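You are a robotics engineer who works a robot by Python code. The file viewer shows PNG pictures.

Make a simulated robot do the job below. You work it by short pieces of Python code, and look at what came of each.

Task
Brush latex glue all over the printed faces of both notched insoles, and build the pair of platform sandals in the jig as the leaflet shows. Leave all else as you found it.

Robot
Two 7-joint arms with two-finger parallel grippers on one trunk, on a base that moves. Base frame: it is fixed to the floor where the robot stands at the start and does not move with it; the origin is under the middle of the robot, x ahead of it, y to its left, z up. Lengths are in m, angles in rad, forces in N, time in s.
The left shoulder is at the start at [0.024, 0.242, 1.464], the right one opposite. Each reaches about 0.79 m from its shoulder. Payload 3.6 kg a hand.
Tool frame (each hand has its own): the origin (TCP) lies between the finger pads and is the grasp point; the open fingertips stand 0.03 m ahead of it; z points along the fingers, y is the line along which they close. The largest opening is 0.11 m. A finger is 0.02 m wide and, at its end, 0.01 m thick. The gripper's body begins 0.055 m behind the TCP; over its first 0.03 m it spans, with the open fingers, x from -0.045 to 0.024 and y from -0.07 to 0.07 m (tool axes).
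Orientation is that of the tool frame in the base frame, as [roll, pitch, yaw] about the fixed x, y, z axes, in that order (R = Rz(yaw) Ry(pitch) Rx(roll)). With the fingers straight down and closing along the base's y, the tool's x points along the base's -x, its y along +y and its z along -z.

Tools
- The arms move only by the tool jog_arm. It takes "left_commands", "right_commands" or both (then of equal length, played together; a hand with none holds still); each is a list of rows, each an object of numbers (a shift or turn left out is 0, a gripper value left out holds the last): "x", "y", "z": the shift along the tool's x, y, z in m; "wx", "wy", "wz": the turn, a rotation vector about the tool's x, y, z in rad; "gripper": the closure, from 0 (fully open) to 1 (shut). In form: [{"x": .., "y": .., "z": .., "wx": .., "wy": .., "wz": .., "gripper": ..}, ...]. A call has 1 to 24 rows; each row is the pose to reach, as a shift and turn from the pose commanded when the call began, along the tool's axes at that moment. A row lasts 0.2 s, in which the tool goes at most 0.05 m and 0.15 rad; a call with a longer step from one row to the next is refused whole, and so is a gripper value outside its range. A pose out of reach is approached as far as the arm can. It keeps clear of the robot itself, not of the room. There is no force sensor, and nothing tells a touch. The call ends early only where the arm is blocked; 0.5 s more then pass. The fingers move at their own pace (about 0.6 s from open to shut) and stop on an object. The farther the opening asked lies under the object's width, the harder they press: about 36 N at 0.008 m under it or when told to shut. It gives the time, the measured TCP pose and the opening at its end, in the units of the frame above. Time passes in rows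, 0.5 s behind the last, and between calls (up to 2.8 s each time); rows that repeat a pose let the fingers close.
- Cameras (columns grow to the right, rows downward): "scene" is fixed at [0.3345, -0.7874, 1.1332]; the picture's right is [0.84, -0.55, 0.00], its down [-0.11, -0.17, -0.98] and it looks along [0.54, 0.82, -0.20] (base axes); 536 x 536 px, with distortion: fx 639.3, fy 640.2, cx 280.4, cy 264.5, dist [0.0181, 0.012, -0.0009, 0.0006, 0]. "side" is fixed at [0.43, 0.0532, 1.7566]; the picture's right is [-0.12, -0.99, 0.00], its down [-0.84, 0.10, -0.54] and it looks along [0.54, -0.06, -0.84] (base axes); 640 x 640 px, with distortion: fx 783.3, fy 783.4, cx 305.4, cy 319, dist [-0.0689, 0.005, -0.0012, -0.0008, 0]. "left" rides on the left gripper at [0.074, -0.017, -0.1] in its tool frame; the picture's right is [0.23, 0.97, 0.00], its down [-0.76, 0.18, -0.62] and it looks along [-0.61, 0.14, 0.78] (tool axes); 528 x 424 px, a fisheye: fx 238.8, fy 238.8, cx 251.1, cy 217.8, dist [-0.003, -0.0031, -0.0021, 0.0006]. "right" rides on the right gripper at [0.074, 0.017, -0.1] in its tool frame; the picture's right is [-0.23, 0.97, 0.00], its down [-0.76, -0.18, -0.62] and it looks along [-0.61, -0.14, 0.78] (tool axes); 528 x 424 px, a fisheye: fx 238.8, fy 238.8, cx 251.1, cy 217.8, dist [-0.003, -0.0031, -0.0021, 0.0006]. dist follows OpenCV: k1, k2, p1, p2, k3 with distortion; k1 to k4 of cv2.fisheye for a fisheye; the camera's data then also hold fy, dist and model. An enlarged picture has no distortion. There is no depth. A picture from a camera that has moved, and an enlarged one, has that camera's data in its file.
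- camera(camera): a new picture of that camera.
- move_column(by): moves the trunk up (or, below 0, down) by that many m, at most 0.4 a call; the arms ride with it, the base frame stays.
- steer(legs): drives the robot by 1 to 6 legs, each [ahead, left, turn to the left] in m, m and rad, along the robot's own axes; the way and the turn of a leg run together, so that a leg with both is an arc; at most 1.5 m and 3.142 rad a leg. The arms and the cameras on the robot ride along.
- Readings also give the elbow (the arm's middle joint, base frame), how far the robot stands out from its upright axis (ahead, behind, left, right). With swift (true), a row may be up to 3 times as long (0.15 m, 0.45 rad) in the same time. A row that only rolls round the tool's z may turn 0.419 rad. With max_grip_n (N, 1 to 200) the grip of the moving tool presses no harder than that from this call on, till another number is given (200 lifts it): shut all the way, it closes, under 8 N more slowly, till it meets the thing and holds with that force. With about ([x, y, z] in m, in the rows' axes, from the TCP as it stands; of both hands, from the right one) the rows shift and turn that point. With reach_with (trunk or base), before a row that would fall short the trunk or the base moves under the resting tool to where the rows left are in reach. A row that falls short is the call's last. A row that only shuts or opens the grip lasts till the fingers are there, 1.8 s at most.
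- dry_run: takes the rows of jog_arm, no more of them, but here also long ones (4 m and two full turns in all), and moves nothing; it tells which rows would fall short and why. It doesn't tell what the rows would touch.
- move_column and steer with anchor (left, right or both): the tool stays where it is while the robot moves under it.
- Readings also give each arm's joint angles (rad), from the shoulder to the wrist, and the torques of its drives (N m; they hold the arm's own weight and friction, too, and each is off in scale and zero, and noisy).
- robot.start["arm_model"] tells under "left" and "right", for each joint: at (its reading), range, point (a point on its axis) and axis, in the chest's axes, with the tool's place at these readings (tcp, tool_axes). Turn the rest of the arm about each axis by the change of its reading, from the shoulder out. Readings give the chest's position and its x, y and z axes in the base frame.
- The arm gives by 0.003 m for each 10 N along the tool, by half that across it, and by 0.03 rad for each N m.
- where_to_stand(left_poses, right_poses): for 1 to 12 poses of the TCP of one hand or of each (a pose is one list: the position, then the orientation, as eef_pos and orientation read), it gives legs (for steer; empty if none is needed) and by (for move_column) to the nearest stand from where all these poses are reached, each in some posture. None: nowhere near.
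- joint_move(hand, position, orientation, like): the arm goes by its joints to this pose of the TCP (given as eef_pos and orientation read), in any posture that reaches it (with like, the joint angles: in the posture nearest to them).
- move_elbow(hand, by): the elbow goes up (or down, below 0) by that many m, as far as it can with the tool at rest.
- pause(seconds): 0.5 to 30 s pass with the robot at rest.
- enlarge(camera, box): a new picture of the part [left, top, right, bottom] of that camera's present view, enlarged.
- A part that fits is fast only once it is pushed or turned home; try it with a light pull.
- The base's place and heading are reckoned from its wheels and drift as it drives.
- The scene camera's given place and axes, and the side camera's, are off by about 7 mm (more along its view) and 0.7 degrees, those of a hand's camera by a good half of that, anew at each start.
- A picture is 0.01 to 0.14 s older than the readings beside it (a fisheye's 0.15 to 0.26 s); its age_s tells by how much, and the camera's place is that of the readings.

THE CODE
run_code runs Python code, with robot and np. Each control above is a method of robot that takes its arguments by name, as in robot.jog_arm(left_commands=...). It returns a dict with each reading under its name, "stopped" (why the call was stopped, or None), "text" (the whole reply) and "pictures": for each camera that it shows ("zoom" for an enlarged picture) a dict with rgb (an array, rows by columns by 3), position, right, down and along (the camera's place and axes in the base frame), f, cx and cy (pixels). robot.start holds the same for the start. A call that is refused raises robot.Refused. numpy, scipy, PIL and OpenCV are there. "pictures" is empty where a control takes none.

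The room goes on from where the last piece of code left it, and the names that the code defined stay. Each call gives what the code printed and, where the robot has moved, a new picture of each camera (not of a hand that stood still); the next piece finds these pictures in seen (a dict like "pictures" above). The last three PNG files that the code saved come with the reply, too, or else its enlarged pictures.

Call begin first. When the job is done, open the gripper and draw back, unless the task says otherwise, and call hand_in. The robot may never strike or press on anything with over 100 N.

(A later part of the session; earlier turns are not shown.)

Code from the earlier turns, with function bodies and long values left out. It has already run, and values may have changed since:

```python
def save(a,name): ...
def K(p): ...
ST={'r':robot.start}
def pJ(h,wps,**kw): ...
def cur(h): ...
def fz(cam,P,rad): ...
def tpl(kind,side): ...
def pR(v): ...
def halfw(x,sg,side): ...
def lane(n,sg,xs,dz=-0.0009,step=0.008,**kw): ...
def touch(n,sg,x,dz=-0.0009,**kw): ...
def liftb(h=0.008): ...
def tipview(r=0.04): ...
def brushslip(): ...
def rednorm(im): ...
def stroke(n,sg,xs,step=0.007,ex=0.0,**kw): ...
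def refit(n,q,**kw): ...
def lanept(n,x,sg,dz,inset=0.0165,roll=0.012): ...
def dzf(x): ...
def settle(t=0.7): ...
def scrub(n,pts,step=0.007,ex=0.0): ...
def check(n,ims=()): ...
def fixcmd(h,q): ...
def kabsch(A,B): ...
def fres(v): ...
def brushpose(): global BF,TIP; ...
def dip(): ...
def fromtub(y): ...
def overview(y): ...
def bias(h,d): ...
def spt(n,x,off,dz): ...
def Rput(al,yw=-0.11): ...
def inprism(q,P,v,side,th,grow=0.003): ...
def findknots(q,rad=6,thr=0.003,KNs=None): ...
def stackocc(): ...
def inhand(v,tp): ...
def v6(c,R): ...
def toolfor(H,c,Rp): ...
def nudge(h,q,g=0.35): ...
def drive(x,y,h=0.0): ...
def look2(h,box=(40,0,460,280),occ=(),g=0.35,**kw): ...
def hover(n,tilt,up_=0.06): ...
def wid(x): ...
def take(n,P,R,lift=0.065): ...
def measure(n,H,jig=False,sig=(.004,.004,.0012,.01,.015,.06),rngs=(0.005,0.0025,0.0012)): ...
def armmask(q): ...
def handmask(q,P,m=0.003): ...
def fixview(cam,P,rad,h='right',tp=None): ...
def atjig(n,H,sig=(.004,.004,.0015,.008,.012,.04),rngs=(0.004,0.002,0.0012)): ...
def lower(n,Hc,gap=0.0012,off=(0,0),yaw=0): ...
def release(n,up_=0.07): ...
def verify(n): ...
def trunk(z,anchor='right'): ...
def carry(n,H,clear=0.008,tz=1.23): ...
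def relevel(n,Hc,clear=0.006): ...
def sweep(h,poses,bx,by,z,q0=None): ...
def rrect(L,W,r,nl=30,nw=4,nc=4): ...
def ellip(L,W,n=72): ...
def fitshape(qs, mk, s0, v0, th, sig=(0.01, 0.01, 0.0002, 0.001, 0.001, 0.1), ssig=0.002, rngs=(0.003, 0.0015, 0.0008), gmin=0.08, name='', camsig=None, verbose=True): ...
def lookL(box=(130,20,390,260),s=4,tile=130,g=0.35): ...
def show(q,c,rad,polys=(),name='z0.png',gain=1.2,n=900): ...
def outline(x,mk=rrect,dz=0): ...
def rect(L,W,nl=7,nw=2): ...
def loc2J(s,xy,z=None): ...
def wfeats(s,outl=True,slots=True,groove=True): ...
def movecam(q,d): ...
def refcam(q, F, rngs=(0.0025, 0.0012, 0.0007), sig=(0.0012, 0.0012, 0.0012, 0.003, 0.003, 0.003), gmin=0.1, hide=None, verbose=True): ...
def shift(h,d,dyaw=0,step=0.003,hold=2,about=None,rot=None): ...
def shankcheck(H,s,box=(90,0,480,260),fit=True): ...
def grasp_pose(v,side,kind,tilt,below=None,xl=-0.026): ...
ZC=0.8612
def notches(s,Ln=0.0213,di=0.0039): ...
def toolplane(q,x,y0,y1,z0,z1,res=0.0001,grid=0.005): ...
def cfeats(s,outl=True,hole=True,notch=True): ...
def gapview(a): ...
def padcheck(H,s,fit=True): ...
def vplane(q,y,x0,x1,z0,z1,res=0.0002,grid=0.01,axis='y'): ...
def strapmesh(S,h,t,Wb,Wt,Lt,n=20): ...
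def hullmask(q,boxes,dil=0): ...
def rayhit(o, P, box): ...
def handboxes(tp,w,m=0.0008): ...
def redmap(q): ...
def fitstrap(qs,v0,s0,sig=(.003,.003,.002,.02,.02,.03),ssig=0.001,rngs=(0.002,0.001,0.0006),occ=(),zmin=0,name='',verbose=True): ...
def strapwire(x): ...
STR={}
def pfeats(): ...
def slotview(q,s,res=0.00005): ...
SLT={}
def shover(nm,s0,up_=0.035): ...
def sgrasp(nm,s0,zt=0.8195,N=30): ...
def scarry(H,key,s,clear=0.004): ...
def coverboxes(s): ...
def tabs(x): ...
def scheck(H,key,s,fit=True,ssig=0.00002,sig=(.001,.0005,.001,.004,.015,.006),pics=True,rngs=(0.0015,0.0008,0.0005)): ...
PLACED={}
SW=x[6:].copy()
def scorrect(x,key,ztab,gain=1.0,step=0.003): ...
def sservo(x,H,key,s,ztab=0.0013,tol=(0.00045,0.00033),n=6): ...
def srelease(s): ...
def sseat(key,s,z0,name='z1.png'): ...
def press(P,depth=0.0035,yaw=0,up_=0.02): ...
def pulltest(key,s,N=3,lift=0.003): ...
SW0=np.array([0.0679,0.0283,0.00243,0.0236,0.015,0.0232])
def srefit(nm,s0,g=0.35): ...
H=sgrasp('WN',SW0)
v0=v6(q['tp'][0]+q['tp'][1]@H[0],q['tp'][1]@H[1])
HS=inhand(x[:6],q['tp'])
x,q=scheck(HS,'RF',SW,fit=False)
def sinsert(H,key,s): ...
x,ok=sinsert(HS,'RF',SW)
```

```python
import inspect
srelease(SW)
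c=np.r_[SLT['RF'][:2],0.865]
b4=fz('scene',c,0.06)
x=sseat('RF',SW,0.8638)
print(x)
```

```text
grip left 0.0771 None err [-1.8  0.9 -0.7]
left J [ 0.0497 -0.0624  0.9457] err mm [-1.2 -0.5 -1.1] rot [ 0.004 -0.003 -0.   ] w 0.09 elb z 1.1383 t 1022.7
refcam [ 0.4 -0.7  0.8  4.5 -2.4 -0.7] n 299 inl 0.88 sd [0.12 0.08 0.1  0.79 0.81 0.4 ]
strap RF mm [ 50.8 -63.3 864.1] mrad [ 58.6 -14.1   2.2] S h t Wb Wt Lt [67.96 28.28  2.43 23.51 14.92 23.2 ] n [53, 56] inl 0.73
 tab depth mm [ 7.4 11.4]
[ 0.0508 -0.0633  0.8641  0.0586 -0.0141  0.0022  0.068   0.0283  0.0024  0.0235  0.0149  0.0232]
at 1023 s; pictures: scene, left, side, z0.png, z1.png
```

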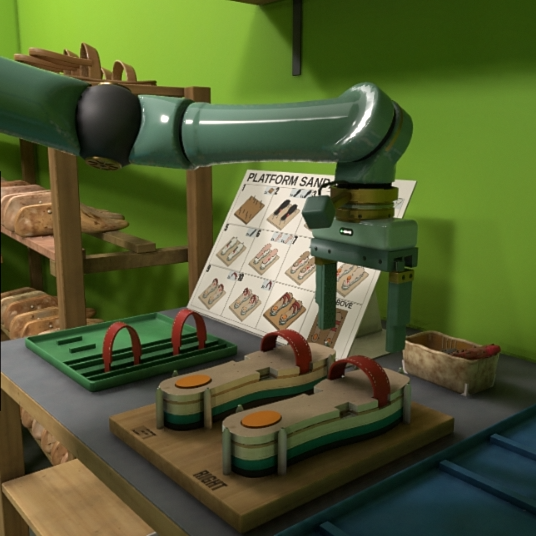

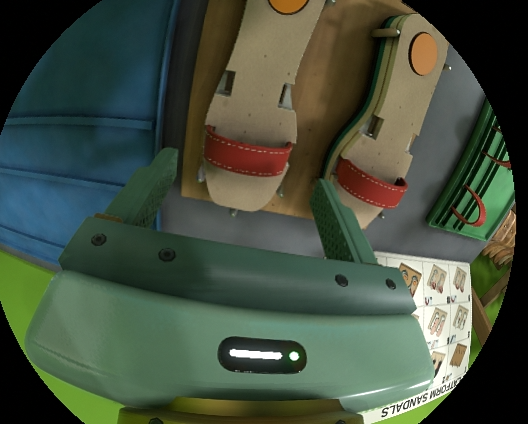

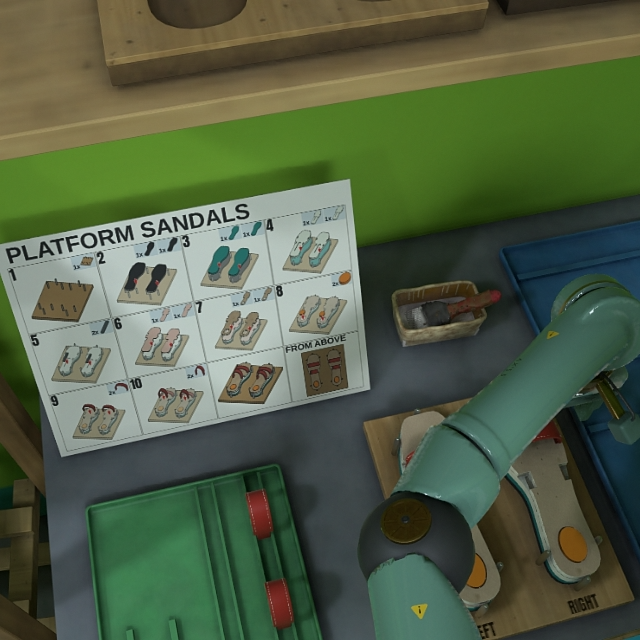

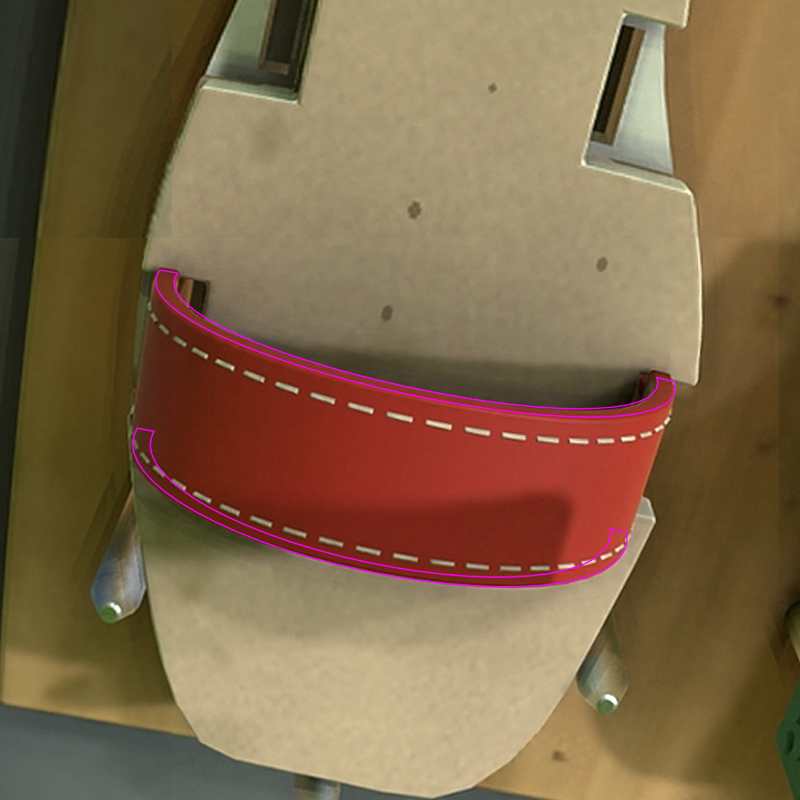

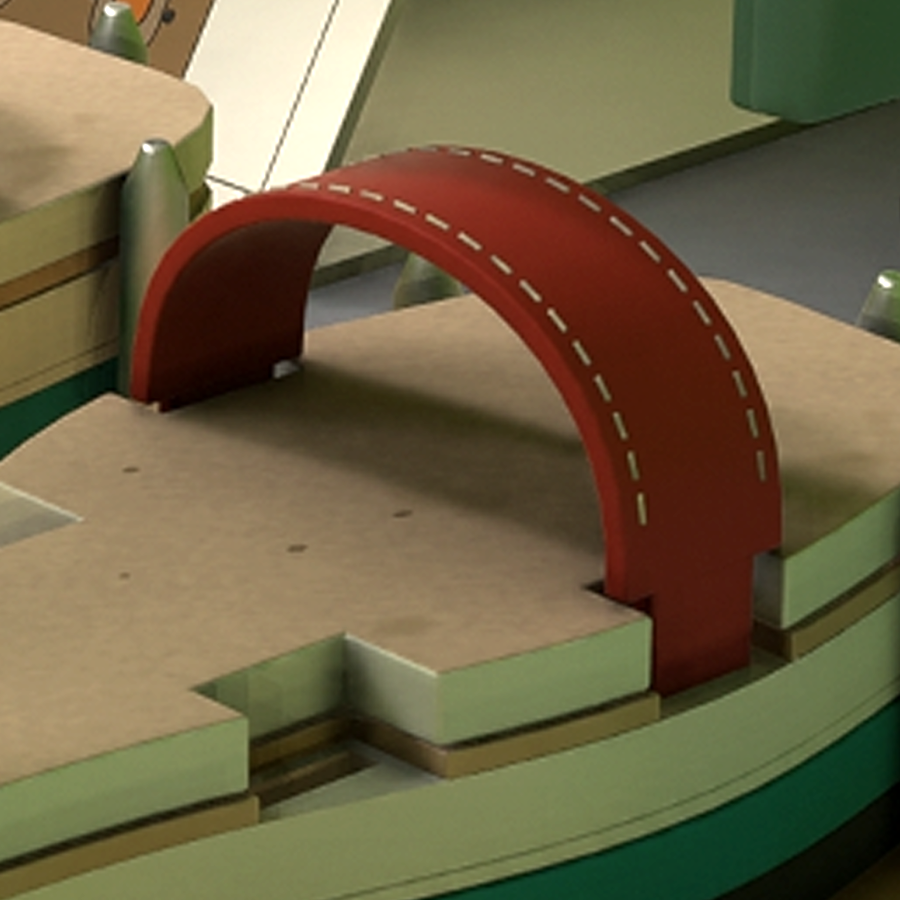

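```python
c=np.r_[SLT['RF'][:2],0.868]
b4=fz('scene',c,0.05)
press([*SLT['RF'][:2],0.8932])
af=fz('scene',c,0.05)
d=np.abs(b4['rgb'].astype(float)-af['rgb']).mean(2); save(np.hstack([b4['rgb'],af['rgb'],np.dstack([np.clip(d*4,0,255)]*3)]),'z0.png')
PLACED['RF']=np.r_[SLT['RF'][:2],0.8638,0,0,SLT['RF'][5],SW]
```

```text
left J [ 0.05   -0.0622  0.9269] err mm [-1.2 -0.1 -0.6] rot [-0.002  0.004 -0.003] w 0.0211 elb z 1.1275 t 1025.2
left J [ 0.05   -0.0627  0.9239] err mm [-1.1 -0.6  3.9] rot [ 0.003 -0.004 -0.004] w 0.0046 elb z 1.1279 t 1027.0
 force N [-1.9  0.7 -8.8]
left J [ 0.0499 -0.0627  0.9431] err mm [-1.2 -0.6 -0.4] rot [ 0.005  0.001 -0.004] w 0.0043 elb z 1.1385 t 1028.4
at 1028 s; pictures: scene, left, side, z0.png
```

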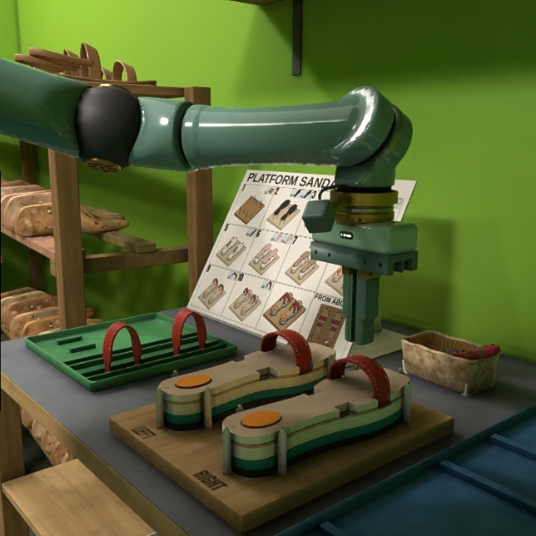

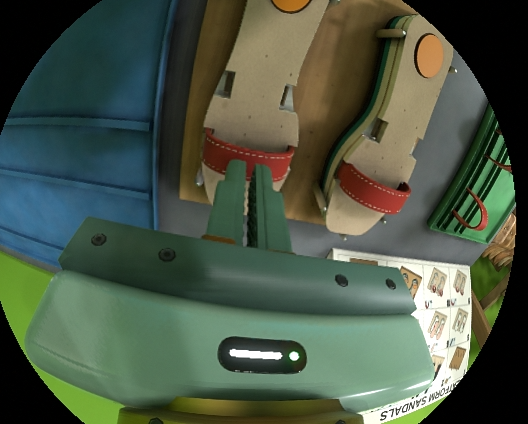

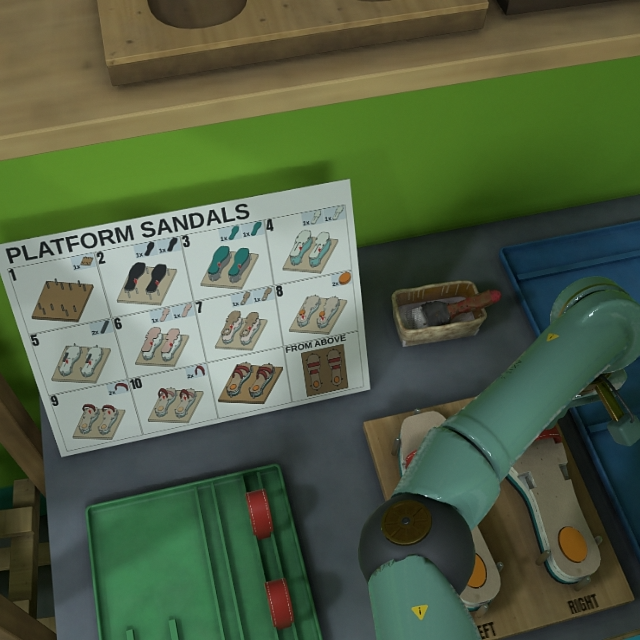

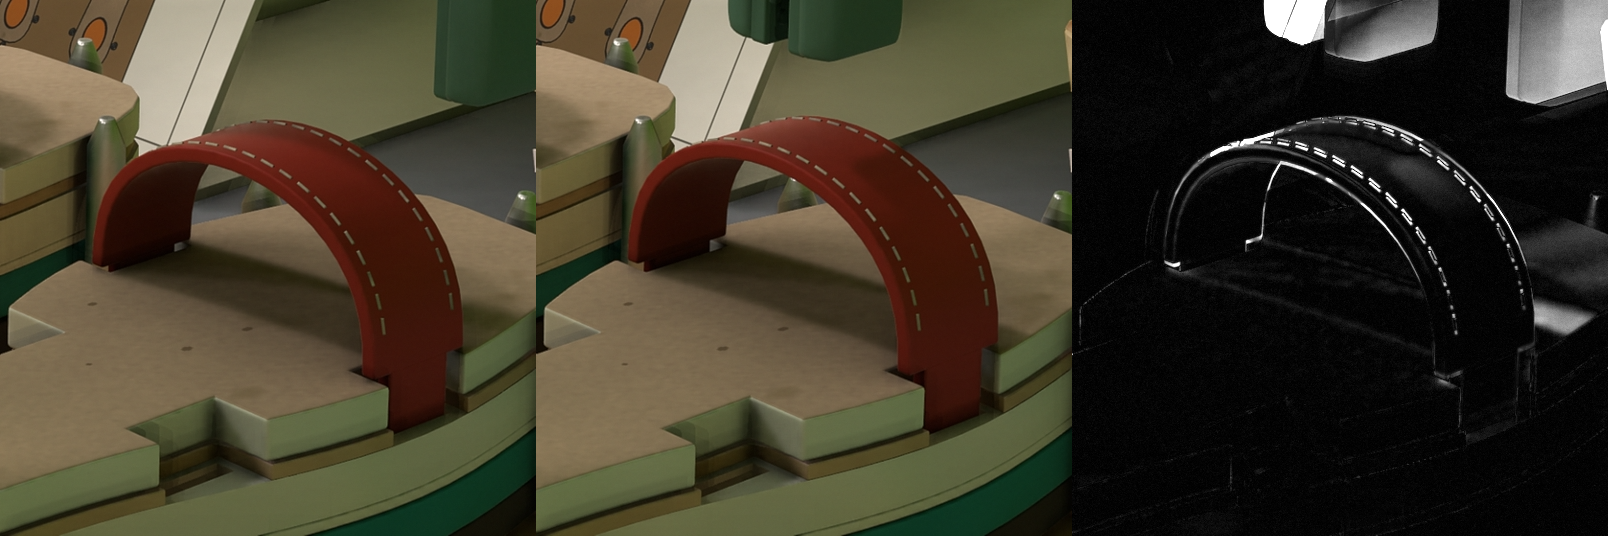

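```python
SN0=np.array([0.045,0.0445,0.00243,0.0225,0.015,0.0232])
p,R=cur('left'); pJ('left',[((p[0],p[1],0.975),R,None,0.02)])
a,q=shover('NF',SN0)
```

```text
left J [ 0.0495 -0.0633  0.9746] err mm [-1.6 -1.2 -0.4] rot [ 0.004  0.001 -0.004] w 0.0043 elb z 1.1525 t 1029.1
left J [0.0526 0.2808 0.8844] err mm [ 0.4 -0.9  0.4] rot [ 0.002  0.006 -0.002] w 0.0641 elb z 1.0671 t 1033.9
[0.944, 0.675, -0.857, 1.419, 1.677, -2.04, -0.379] [-0.2131  0.399   1.0671]
strap NF mm [ 49.3 282.5 827.9] mrad [   -4.8    -4.5 -1574.6] S h t Wb Wt Lt [45.24 44.48  2.82 23.02 15.01 23.2 ] n [45] inl 0.84
in tool mm [ 1.2 -2.4 56.6]
at 1035 s; pictures: scene, left, side, z0.png
```

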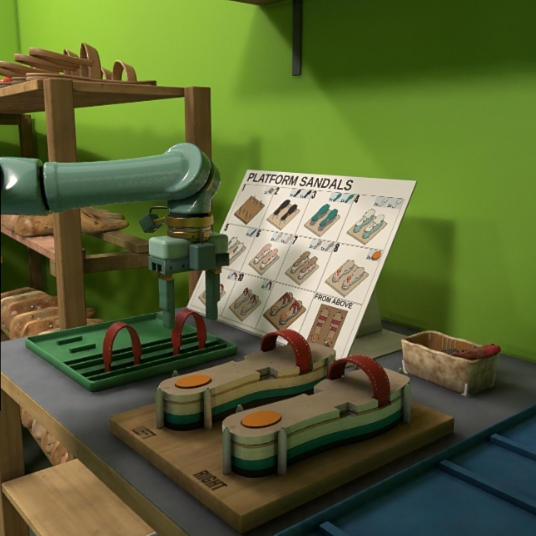

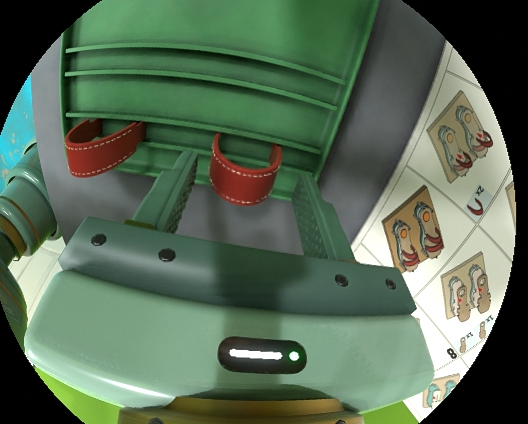

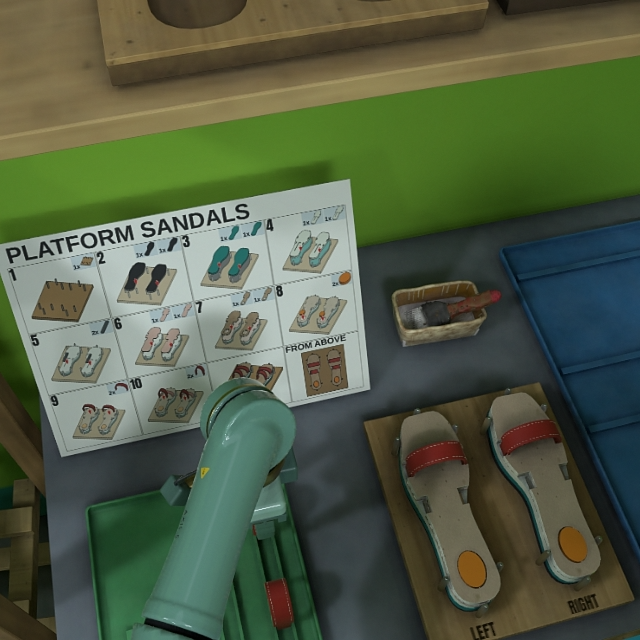

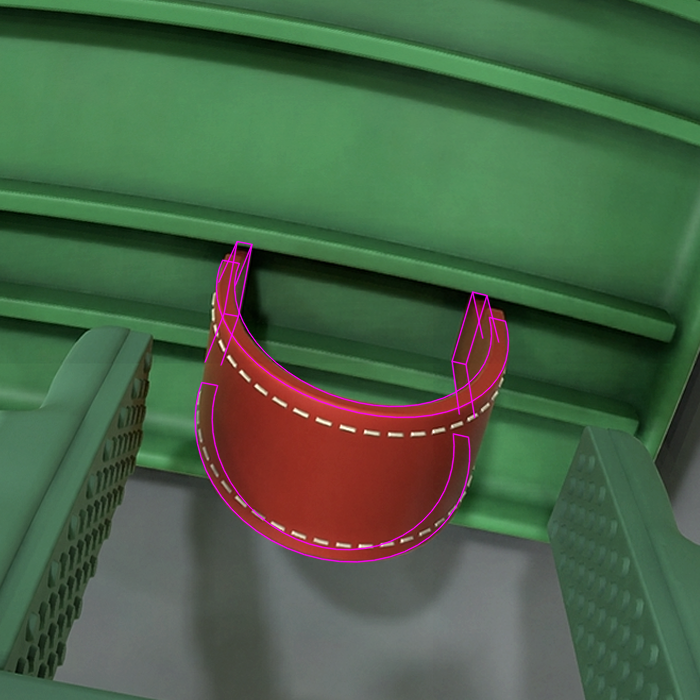

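```python
H=sgrasp('NF',SN0)
q=lookL((130,60,400,260),s=5,tile=110,g=0); v0=v6(q['tp'][0]+q['tp'][1]@H[0],q['tp'][1]@H[1])
zc=fixview('scene',v0[:3]+[0,0,0.01],0.065,h='left',tp=q['tp']); zc.pop('tp')
x=fitstrap([q],v0,SN0,sig=(.001,.001,.002,.004,.02,.008),ssig=0.0005,occ=handboxes(q['tp'],q['w']))
HS=inhand(x[:6],q['tp']); print(np.round(HS[0]*1000,2),q['w'])
show(q,x[:3],0.05,strapwire(x),n=900); show(zc,x[:3]+[0,0,0.01],0.055,strapwire(x),'z1.png',gain=1.4,n=900)
```

```text
left J [0.0495 0.2835 0.8483] err mm [ 0.2  1.1 -1.2] rot [-0.002 -0.002 -0.001] w 0.0581 elb z 1.0564 t 1036.3
strap NF mm [ 49.2 284.2 827.6] mrad [   -2.3   -13.4 -1584.5] S h t Wb Wt Lt [45.27 44.46  2.6  22.65 15.02 23.2 ] n [32] inl 0.66
in tool mm [ 1.1  0.3 20.9]
offset [  0.3   1.  -20.9]
left J [0.0496 0.2835 0.8485] err mm [-0.  0. -1.] rot [-0.002 -0.002 -0.001] w 0.0581 elb z 1.0564 t 1037.4
grip left 0.0472 None err [-0.4  0.4  0.3]
left J [0.0493 0.2835 0.919 ] err mm [-0.3  0.1 -0.5] rot [-0.002  0.001 -0.001] w 0.0472 elb z 1.0833 t 1041.3
strap  mm [ 48.5 284.1 898.2] mrad [   -4.7    -1.9 -1572.9] S h t Wb Wt Lt [44.55 44.52  2.5  23.26 15.   24.22] n [61] inl 0.75
[ 0.73 -0.28 20.64] 0.0472
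at 1042 s; pictures: scene, left, side, z0.png, z1.png
```

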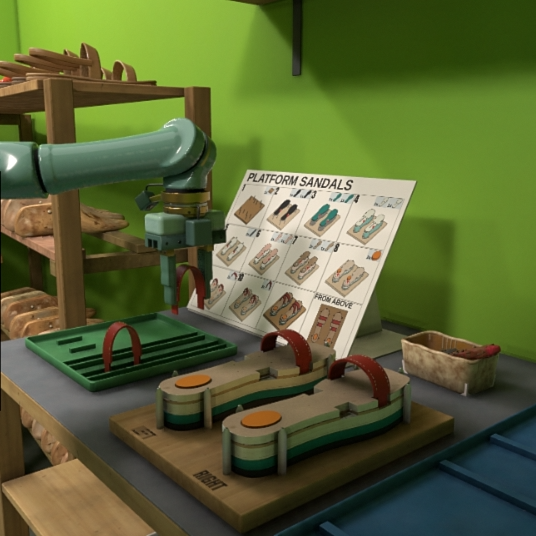

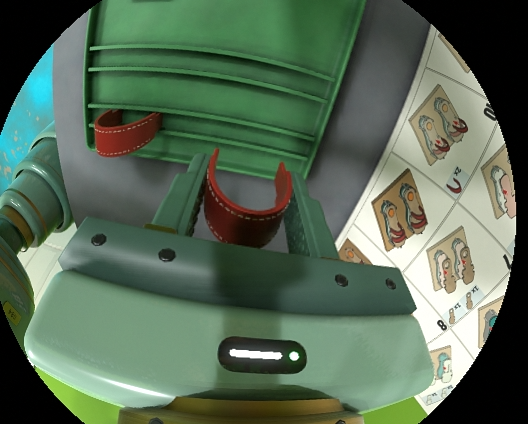

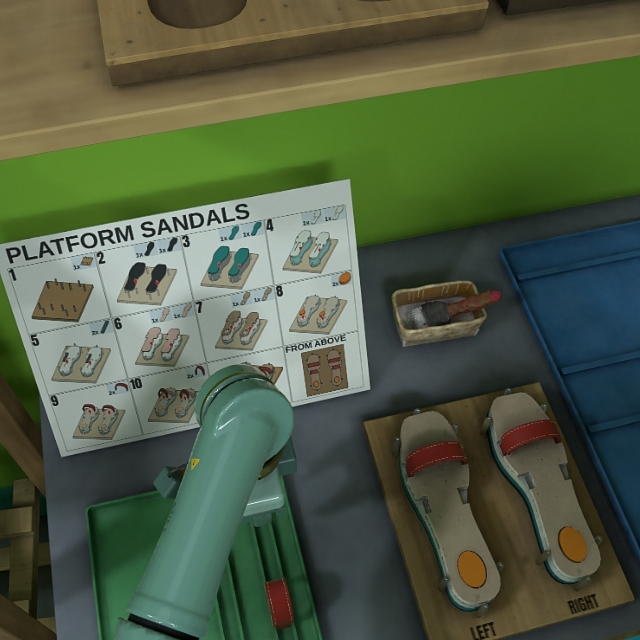

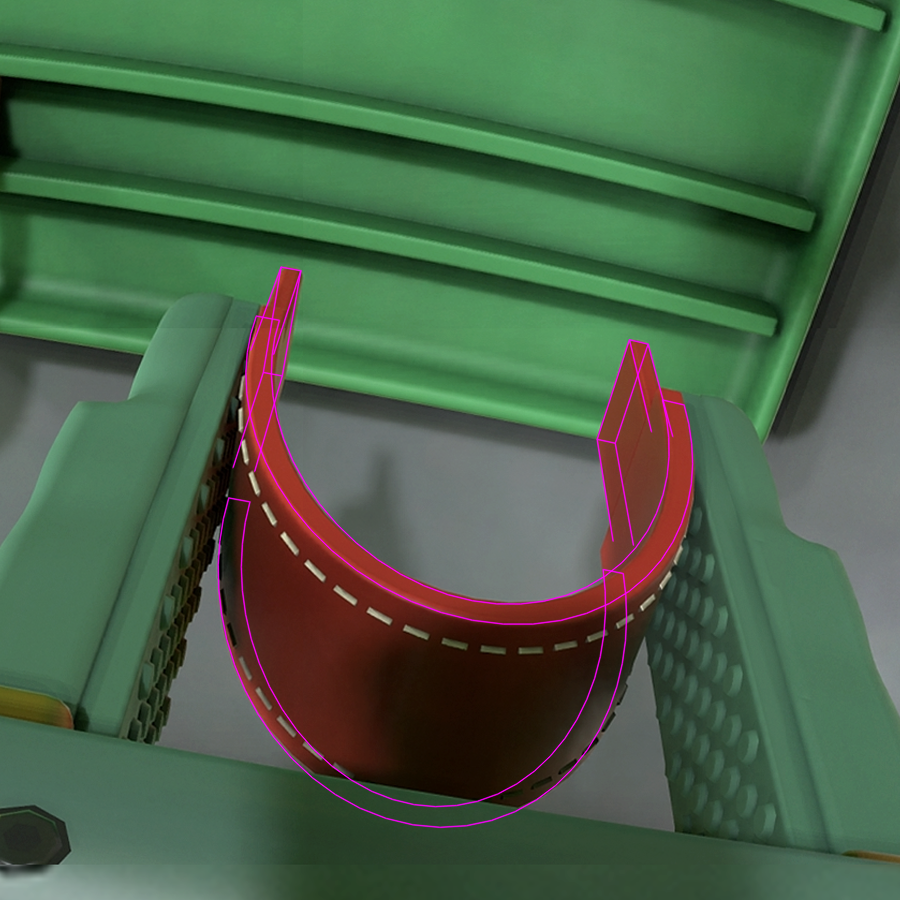

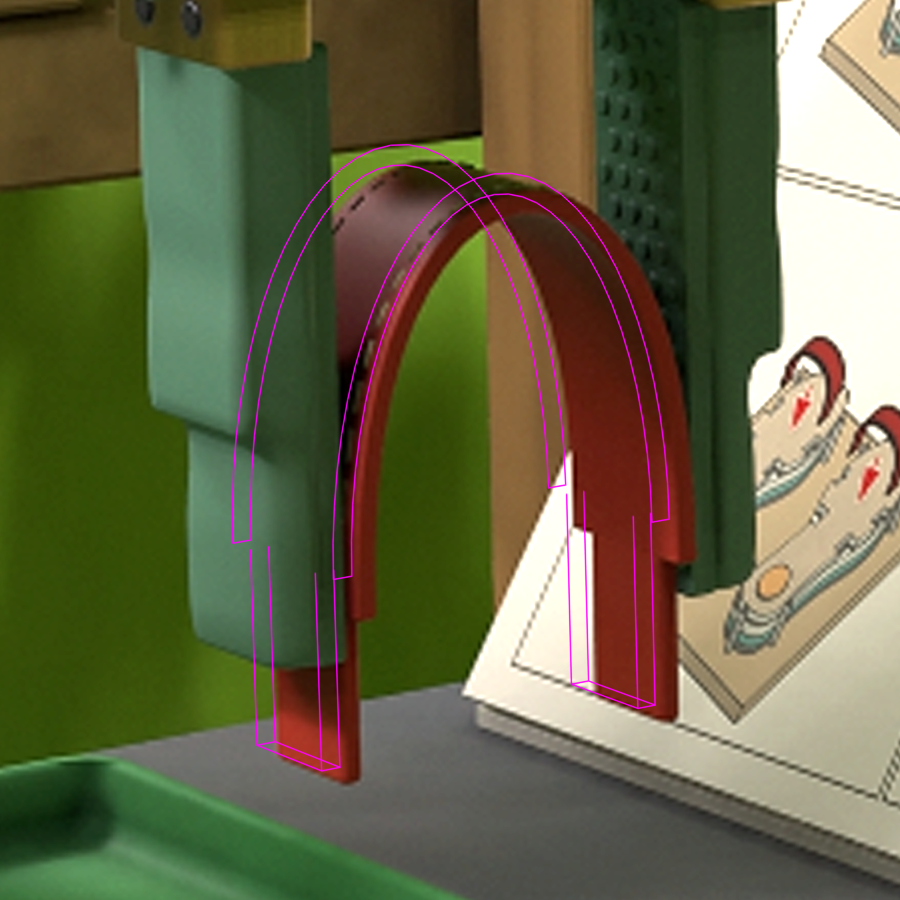

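```python
SN=np.array([0.0447,0.0440,0.00245,0.0233,0.015,0.0240])
scarry(HS,'LB',SN)
x,q=scheck(HS,'LB',SN,ssig=0.0005)
```

```text
left J [0.0045 0.0653 0.9106] err mm [-1.  -0.7  0.8] rot [-0.    -0.004 -0.004] w 0.0472 elb z 1.1027 t 1046.6
[1.229, 0.393, -1.353, 1.585, 1.791, -1.955, 1.77]
refcam [-0.1  0.   1.4 -4.1 -6.3  3.6] n 287 inl 0.71 sd [0.08 0.05 0.1  0.7  1.12 0.37]
strap LB mm [  5.6  64.7 888.3] mrad [-6.9 -3.  -5.3] S h t Wb Wt Lt [45.51 43.88  2.31 23.97 15.28 25.11] n [42, 64] inl 0.77
 tabs off slots mm [[1.19, -0.69, 12.63], [0.94, -1.49, 12.94]] rpy mrad [-6.9 -3.  -5.4] tips over cover 19.4
at 1047 s; pictures: scene, left, side, z0.png, z1.png
```

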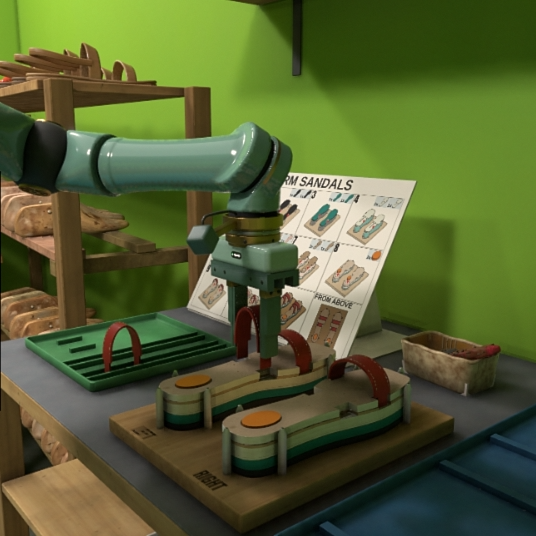

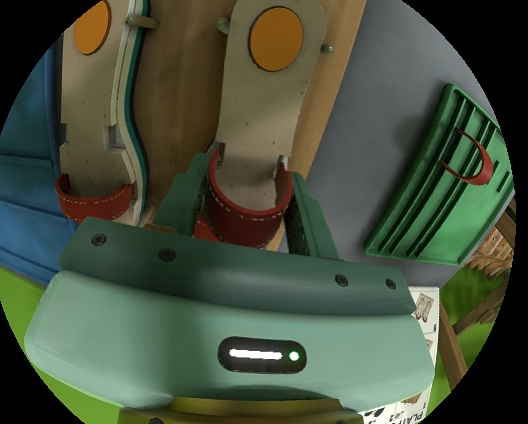

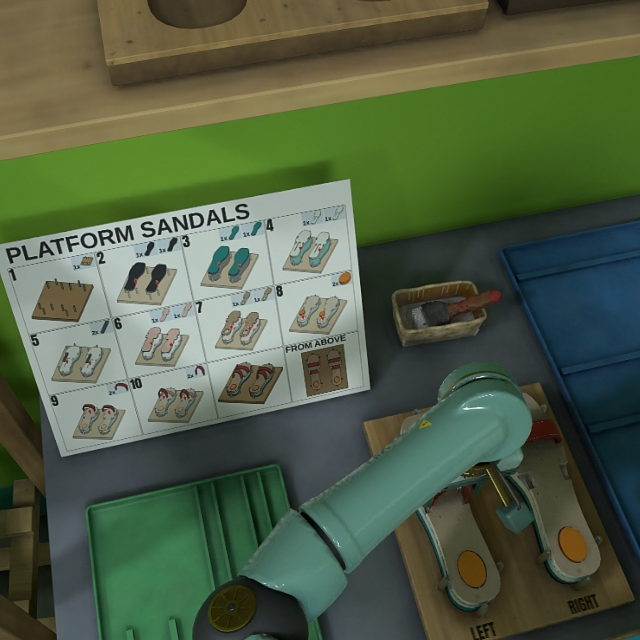

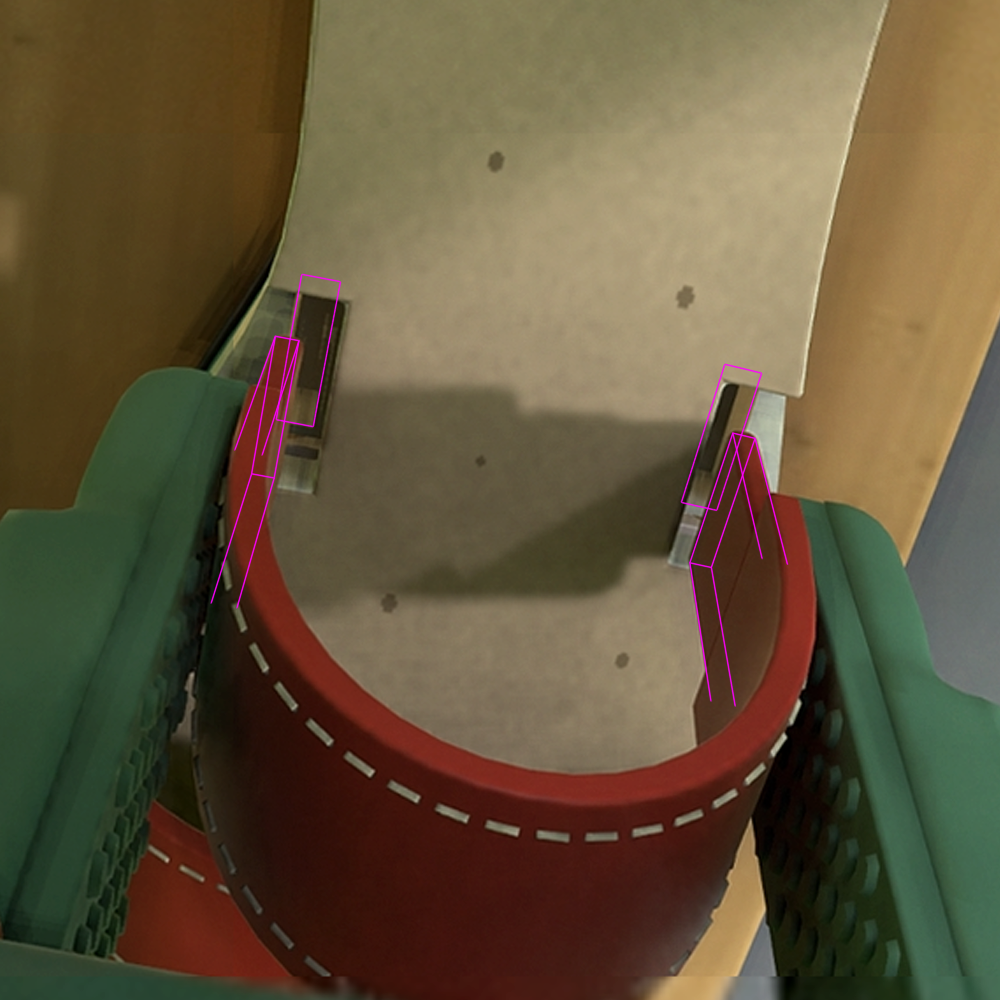

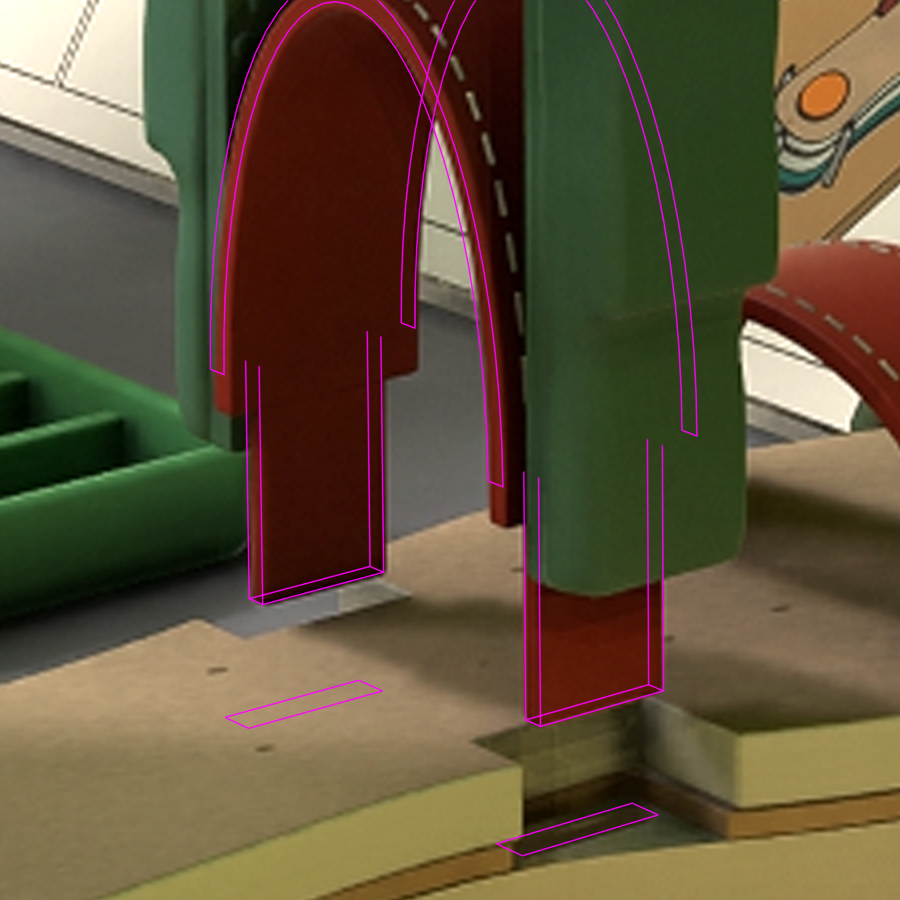

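```python
SN=np.array([0.0453,0.0439,0.00243,0.0236,0.0150,0.0250])
HS=inhand(x[:6],q['tp']); print(np.round(HS[0]*1000,2))
x,q=scheck(HS,'LB',SN,pics=False); HS=inhand(x[:6],q['tp']); print(np.round(HS[0]*1000,2))
scorrect(x,'LB',0.0025); x,q=scheck(HS,'LB',SN,fit=True)
```

```text
[-0.96  0.   22.35]
refcam [ 0.   0.1  1.4 -4.3 -6.5  3.8] n 290 inl 0.7 sd [0.08 0.05 0.1  0.7  1.1  0.37]
strap LB mm [  5.6  64.7 888.2] mrad [-7.4 -3.  -6.7] S h t Wb Wt Lt [45.31 43.9   2.43 23.6  15.   25.  ] n [42, 64] inl 0.7
 tabs off slots mm [[1.2, -1.12, 12.64], [0.89, -1.13, 12.97]] rpy mrad [-7.4 -3.  -6.8] tips over cover 19.5
[-0.91 -0.13 22.47]
move mm [ -1.05   1.12 -10.3 ] rot [7.4 3.  6.8]
left J [0.0047 0.0671 0.8993] err mm [ 0.2  0.3 -0.2] rot [-0.001  0.001 -0.003] w 0.0472 elb z 1.0973 t 1049.3
refcam [-0.5 -0.3  1.  -0.7 -4.2  8.7] n 227 inl 0.69 sd [0.07 0.05 0.11 0.78 1.05 0.41]
strap LB mm [  5.   66.4 878.3] mrad [  5.  -16.3   3.8] S h t Wb Wt Lt [45.3  43.9   2.44 23.6  15.   25.  ] n [35, 44] inl 0.66
 tabs off slots mm [[0.64, 0.87, 3.03], [0.81, 0.87, 2.81]] rpy mrad [  5.  -16.3   3.7] tips over cover 8.5
at 1050 s; pictures: scene, left, side, z0.png, z1.png
```

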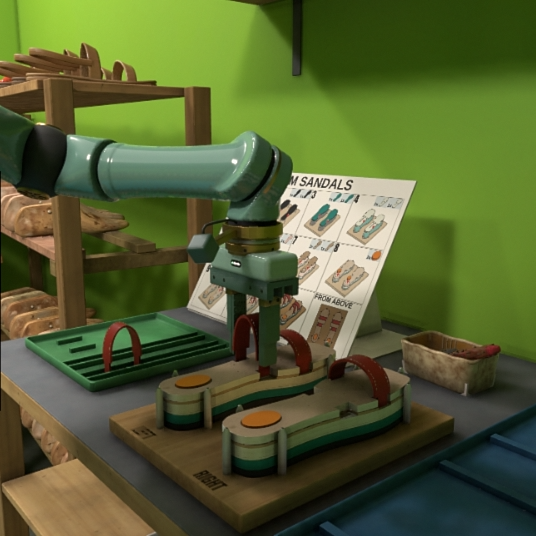

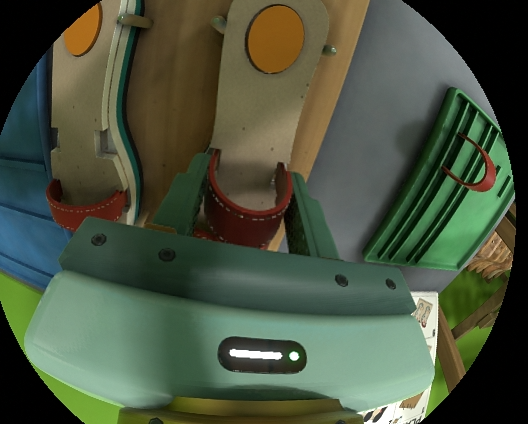

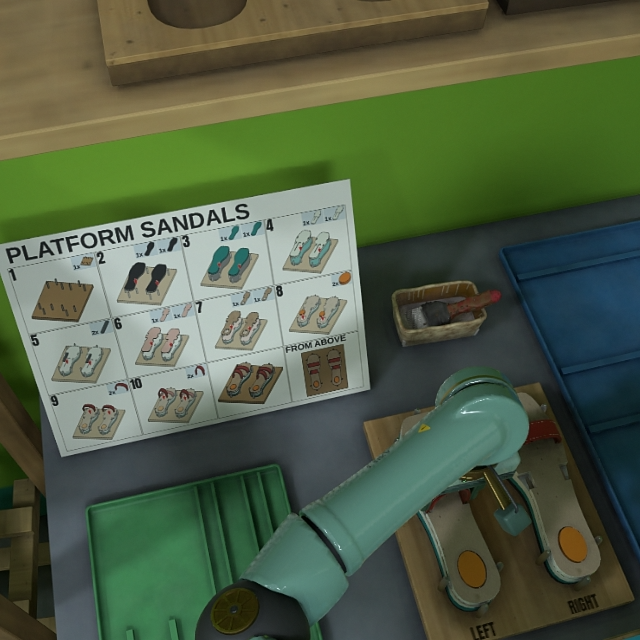

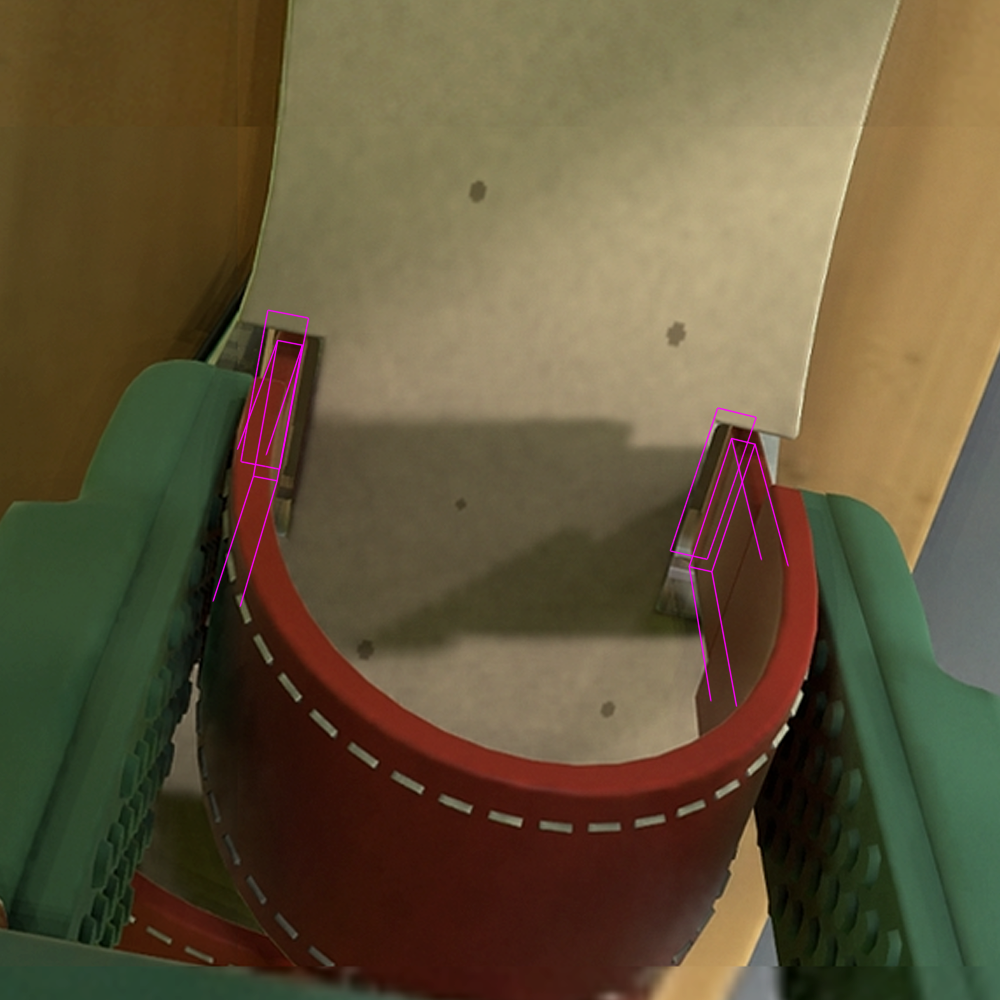

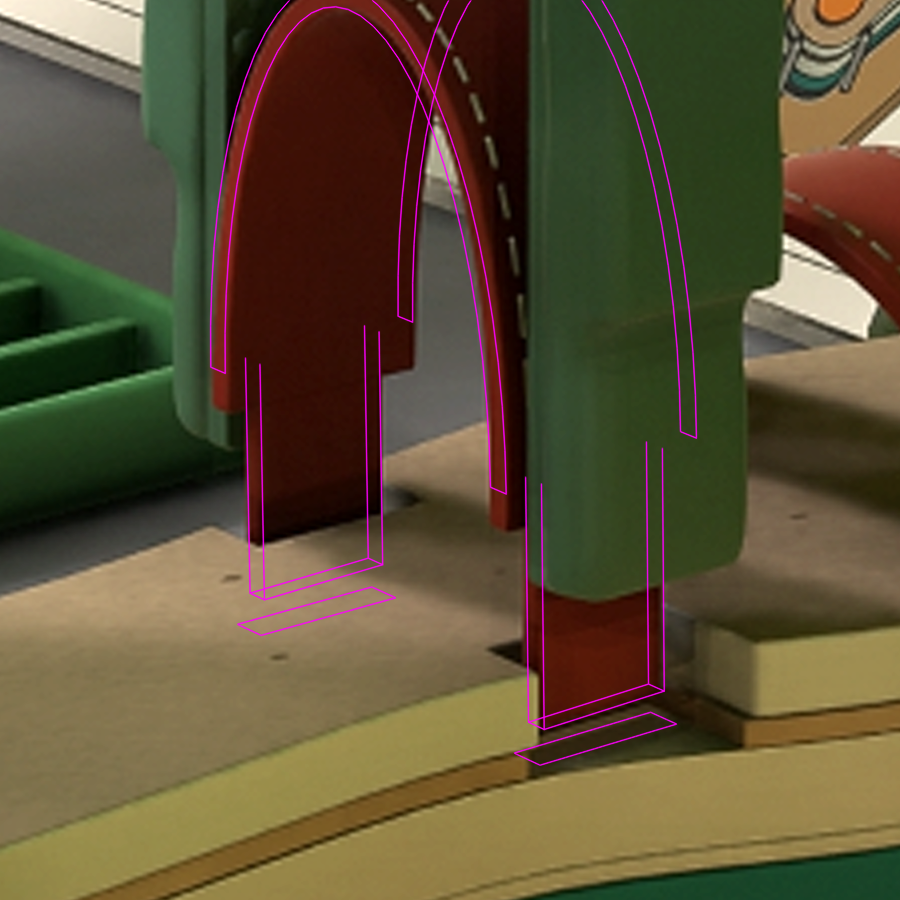

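```python
x,q=scheck(HS,'LB',SN,fit=False)
T=SLT['LB']
show(q,np.r_[T[:2],0.853],0.032,[],'z2.png',gain=1.6,n=1000)
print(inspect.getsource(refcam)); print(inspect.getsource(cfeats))
```

```text
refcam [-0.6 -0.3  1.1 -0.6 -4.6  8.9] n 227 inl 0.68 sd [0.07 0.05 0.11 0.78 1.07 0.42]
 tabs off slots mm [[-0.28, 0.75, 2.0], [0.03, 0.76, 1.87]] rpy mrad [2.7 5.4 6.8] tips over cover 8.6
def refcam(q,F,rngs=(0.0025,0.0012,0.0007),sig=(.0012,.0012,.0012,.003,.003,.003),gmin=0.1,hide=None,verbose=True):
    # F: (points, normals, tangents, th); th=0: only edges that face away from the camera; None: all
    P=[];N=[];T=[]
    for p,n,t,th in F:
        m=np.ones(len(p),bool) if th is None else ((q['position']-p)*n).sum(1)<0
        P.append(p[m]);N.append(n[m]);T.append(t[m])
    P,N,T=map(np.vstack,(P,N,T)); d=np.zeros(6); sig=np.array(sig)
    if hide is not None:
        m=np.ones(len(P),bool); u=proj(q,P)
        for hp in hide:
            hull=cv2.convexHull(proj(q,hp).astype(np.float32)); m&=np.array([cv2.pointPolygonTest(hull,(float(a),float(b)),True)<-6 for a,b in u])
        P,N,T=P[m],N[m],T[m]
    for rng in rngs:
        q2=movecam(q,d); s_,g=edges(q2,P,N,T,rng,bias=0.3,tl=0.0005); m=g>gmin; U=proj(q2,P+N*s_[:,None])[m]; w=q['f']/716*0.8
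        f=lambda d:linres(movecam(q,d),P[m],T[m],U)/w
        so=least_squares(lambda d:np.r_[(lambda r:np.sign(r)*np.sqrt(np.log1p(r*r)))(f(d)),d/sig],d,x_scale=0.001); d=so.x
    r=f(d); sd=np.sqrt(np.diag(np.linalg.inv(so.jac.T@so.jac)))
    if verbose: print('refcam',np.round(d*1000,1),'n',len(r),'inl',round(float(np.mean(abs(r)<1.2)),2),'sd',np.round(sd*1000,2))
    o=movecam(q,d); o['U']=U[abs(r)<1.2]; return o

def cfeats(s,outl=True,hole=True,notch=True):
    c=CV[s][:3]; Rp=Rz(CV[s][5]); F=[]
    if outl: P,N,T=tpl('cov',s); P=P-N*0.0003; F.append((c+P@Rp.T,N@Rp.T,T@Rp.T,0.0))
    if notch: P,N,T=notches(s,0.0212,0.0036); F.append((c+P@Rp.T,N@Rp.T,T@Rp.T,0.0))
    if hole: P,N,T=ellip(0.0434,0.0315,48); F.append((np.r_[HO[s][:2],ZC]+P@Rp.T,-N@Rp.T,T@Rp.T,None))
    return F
at 1051 s; pictures: scene, side, z0.png, z1.png, z2.png
```

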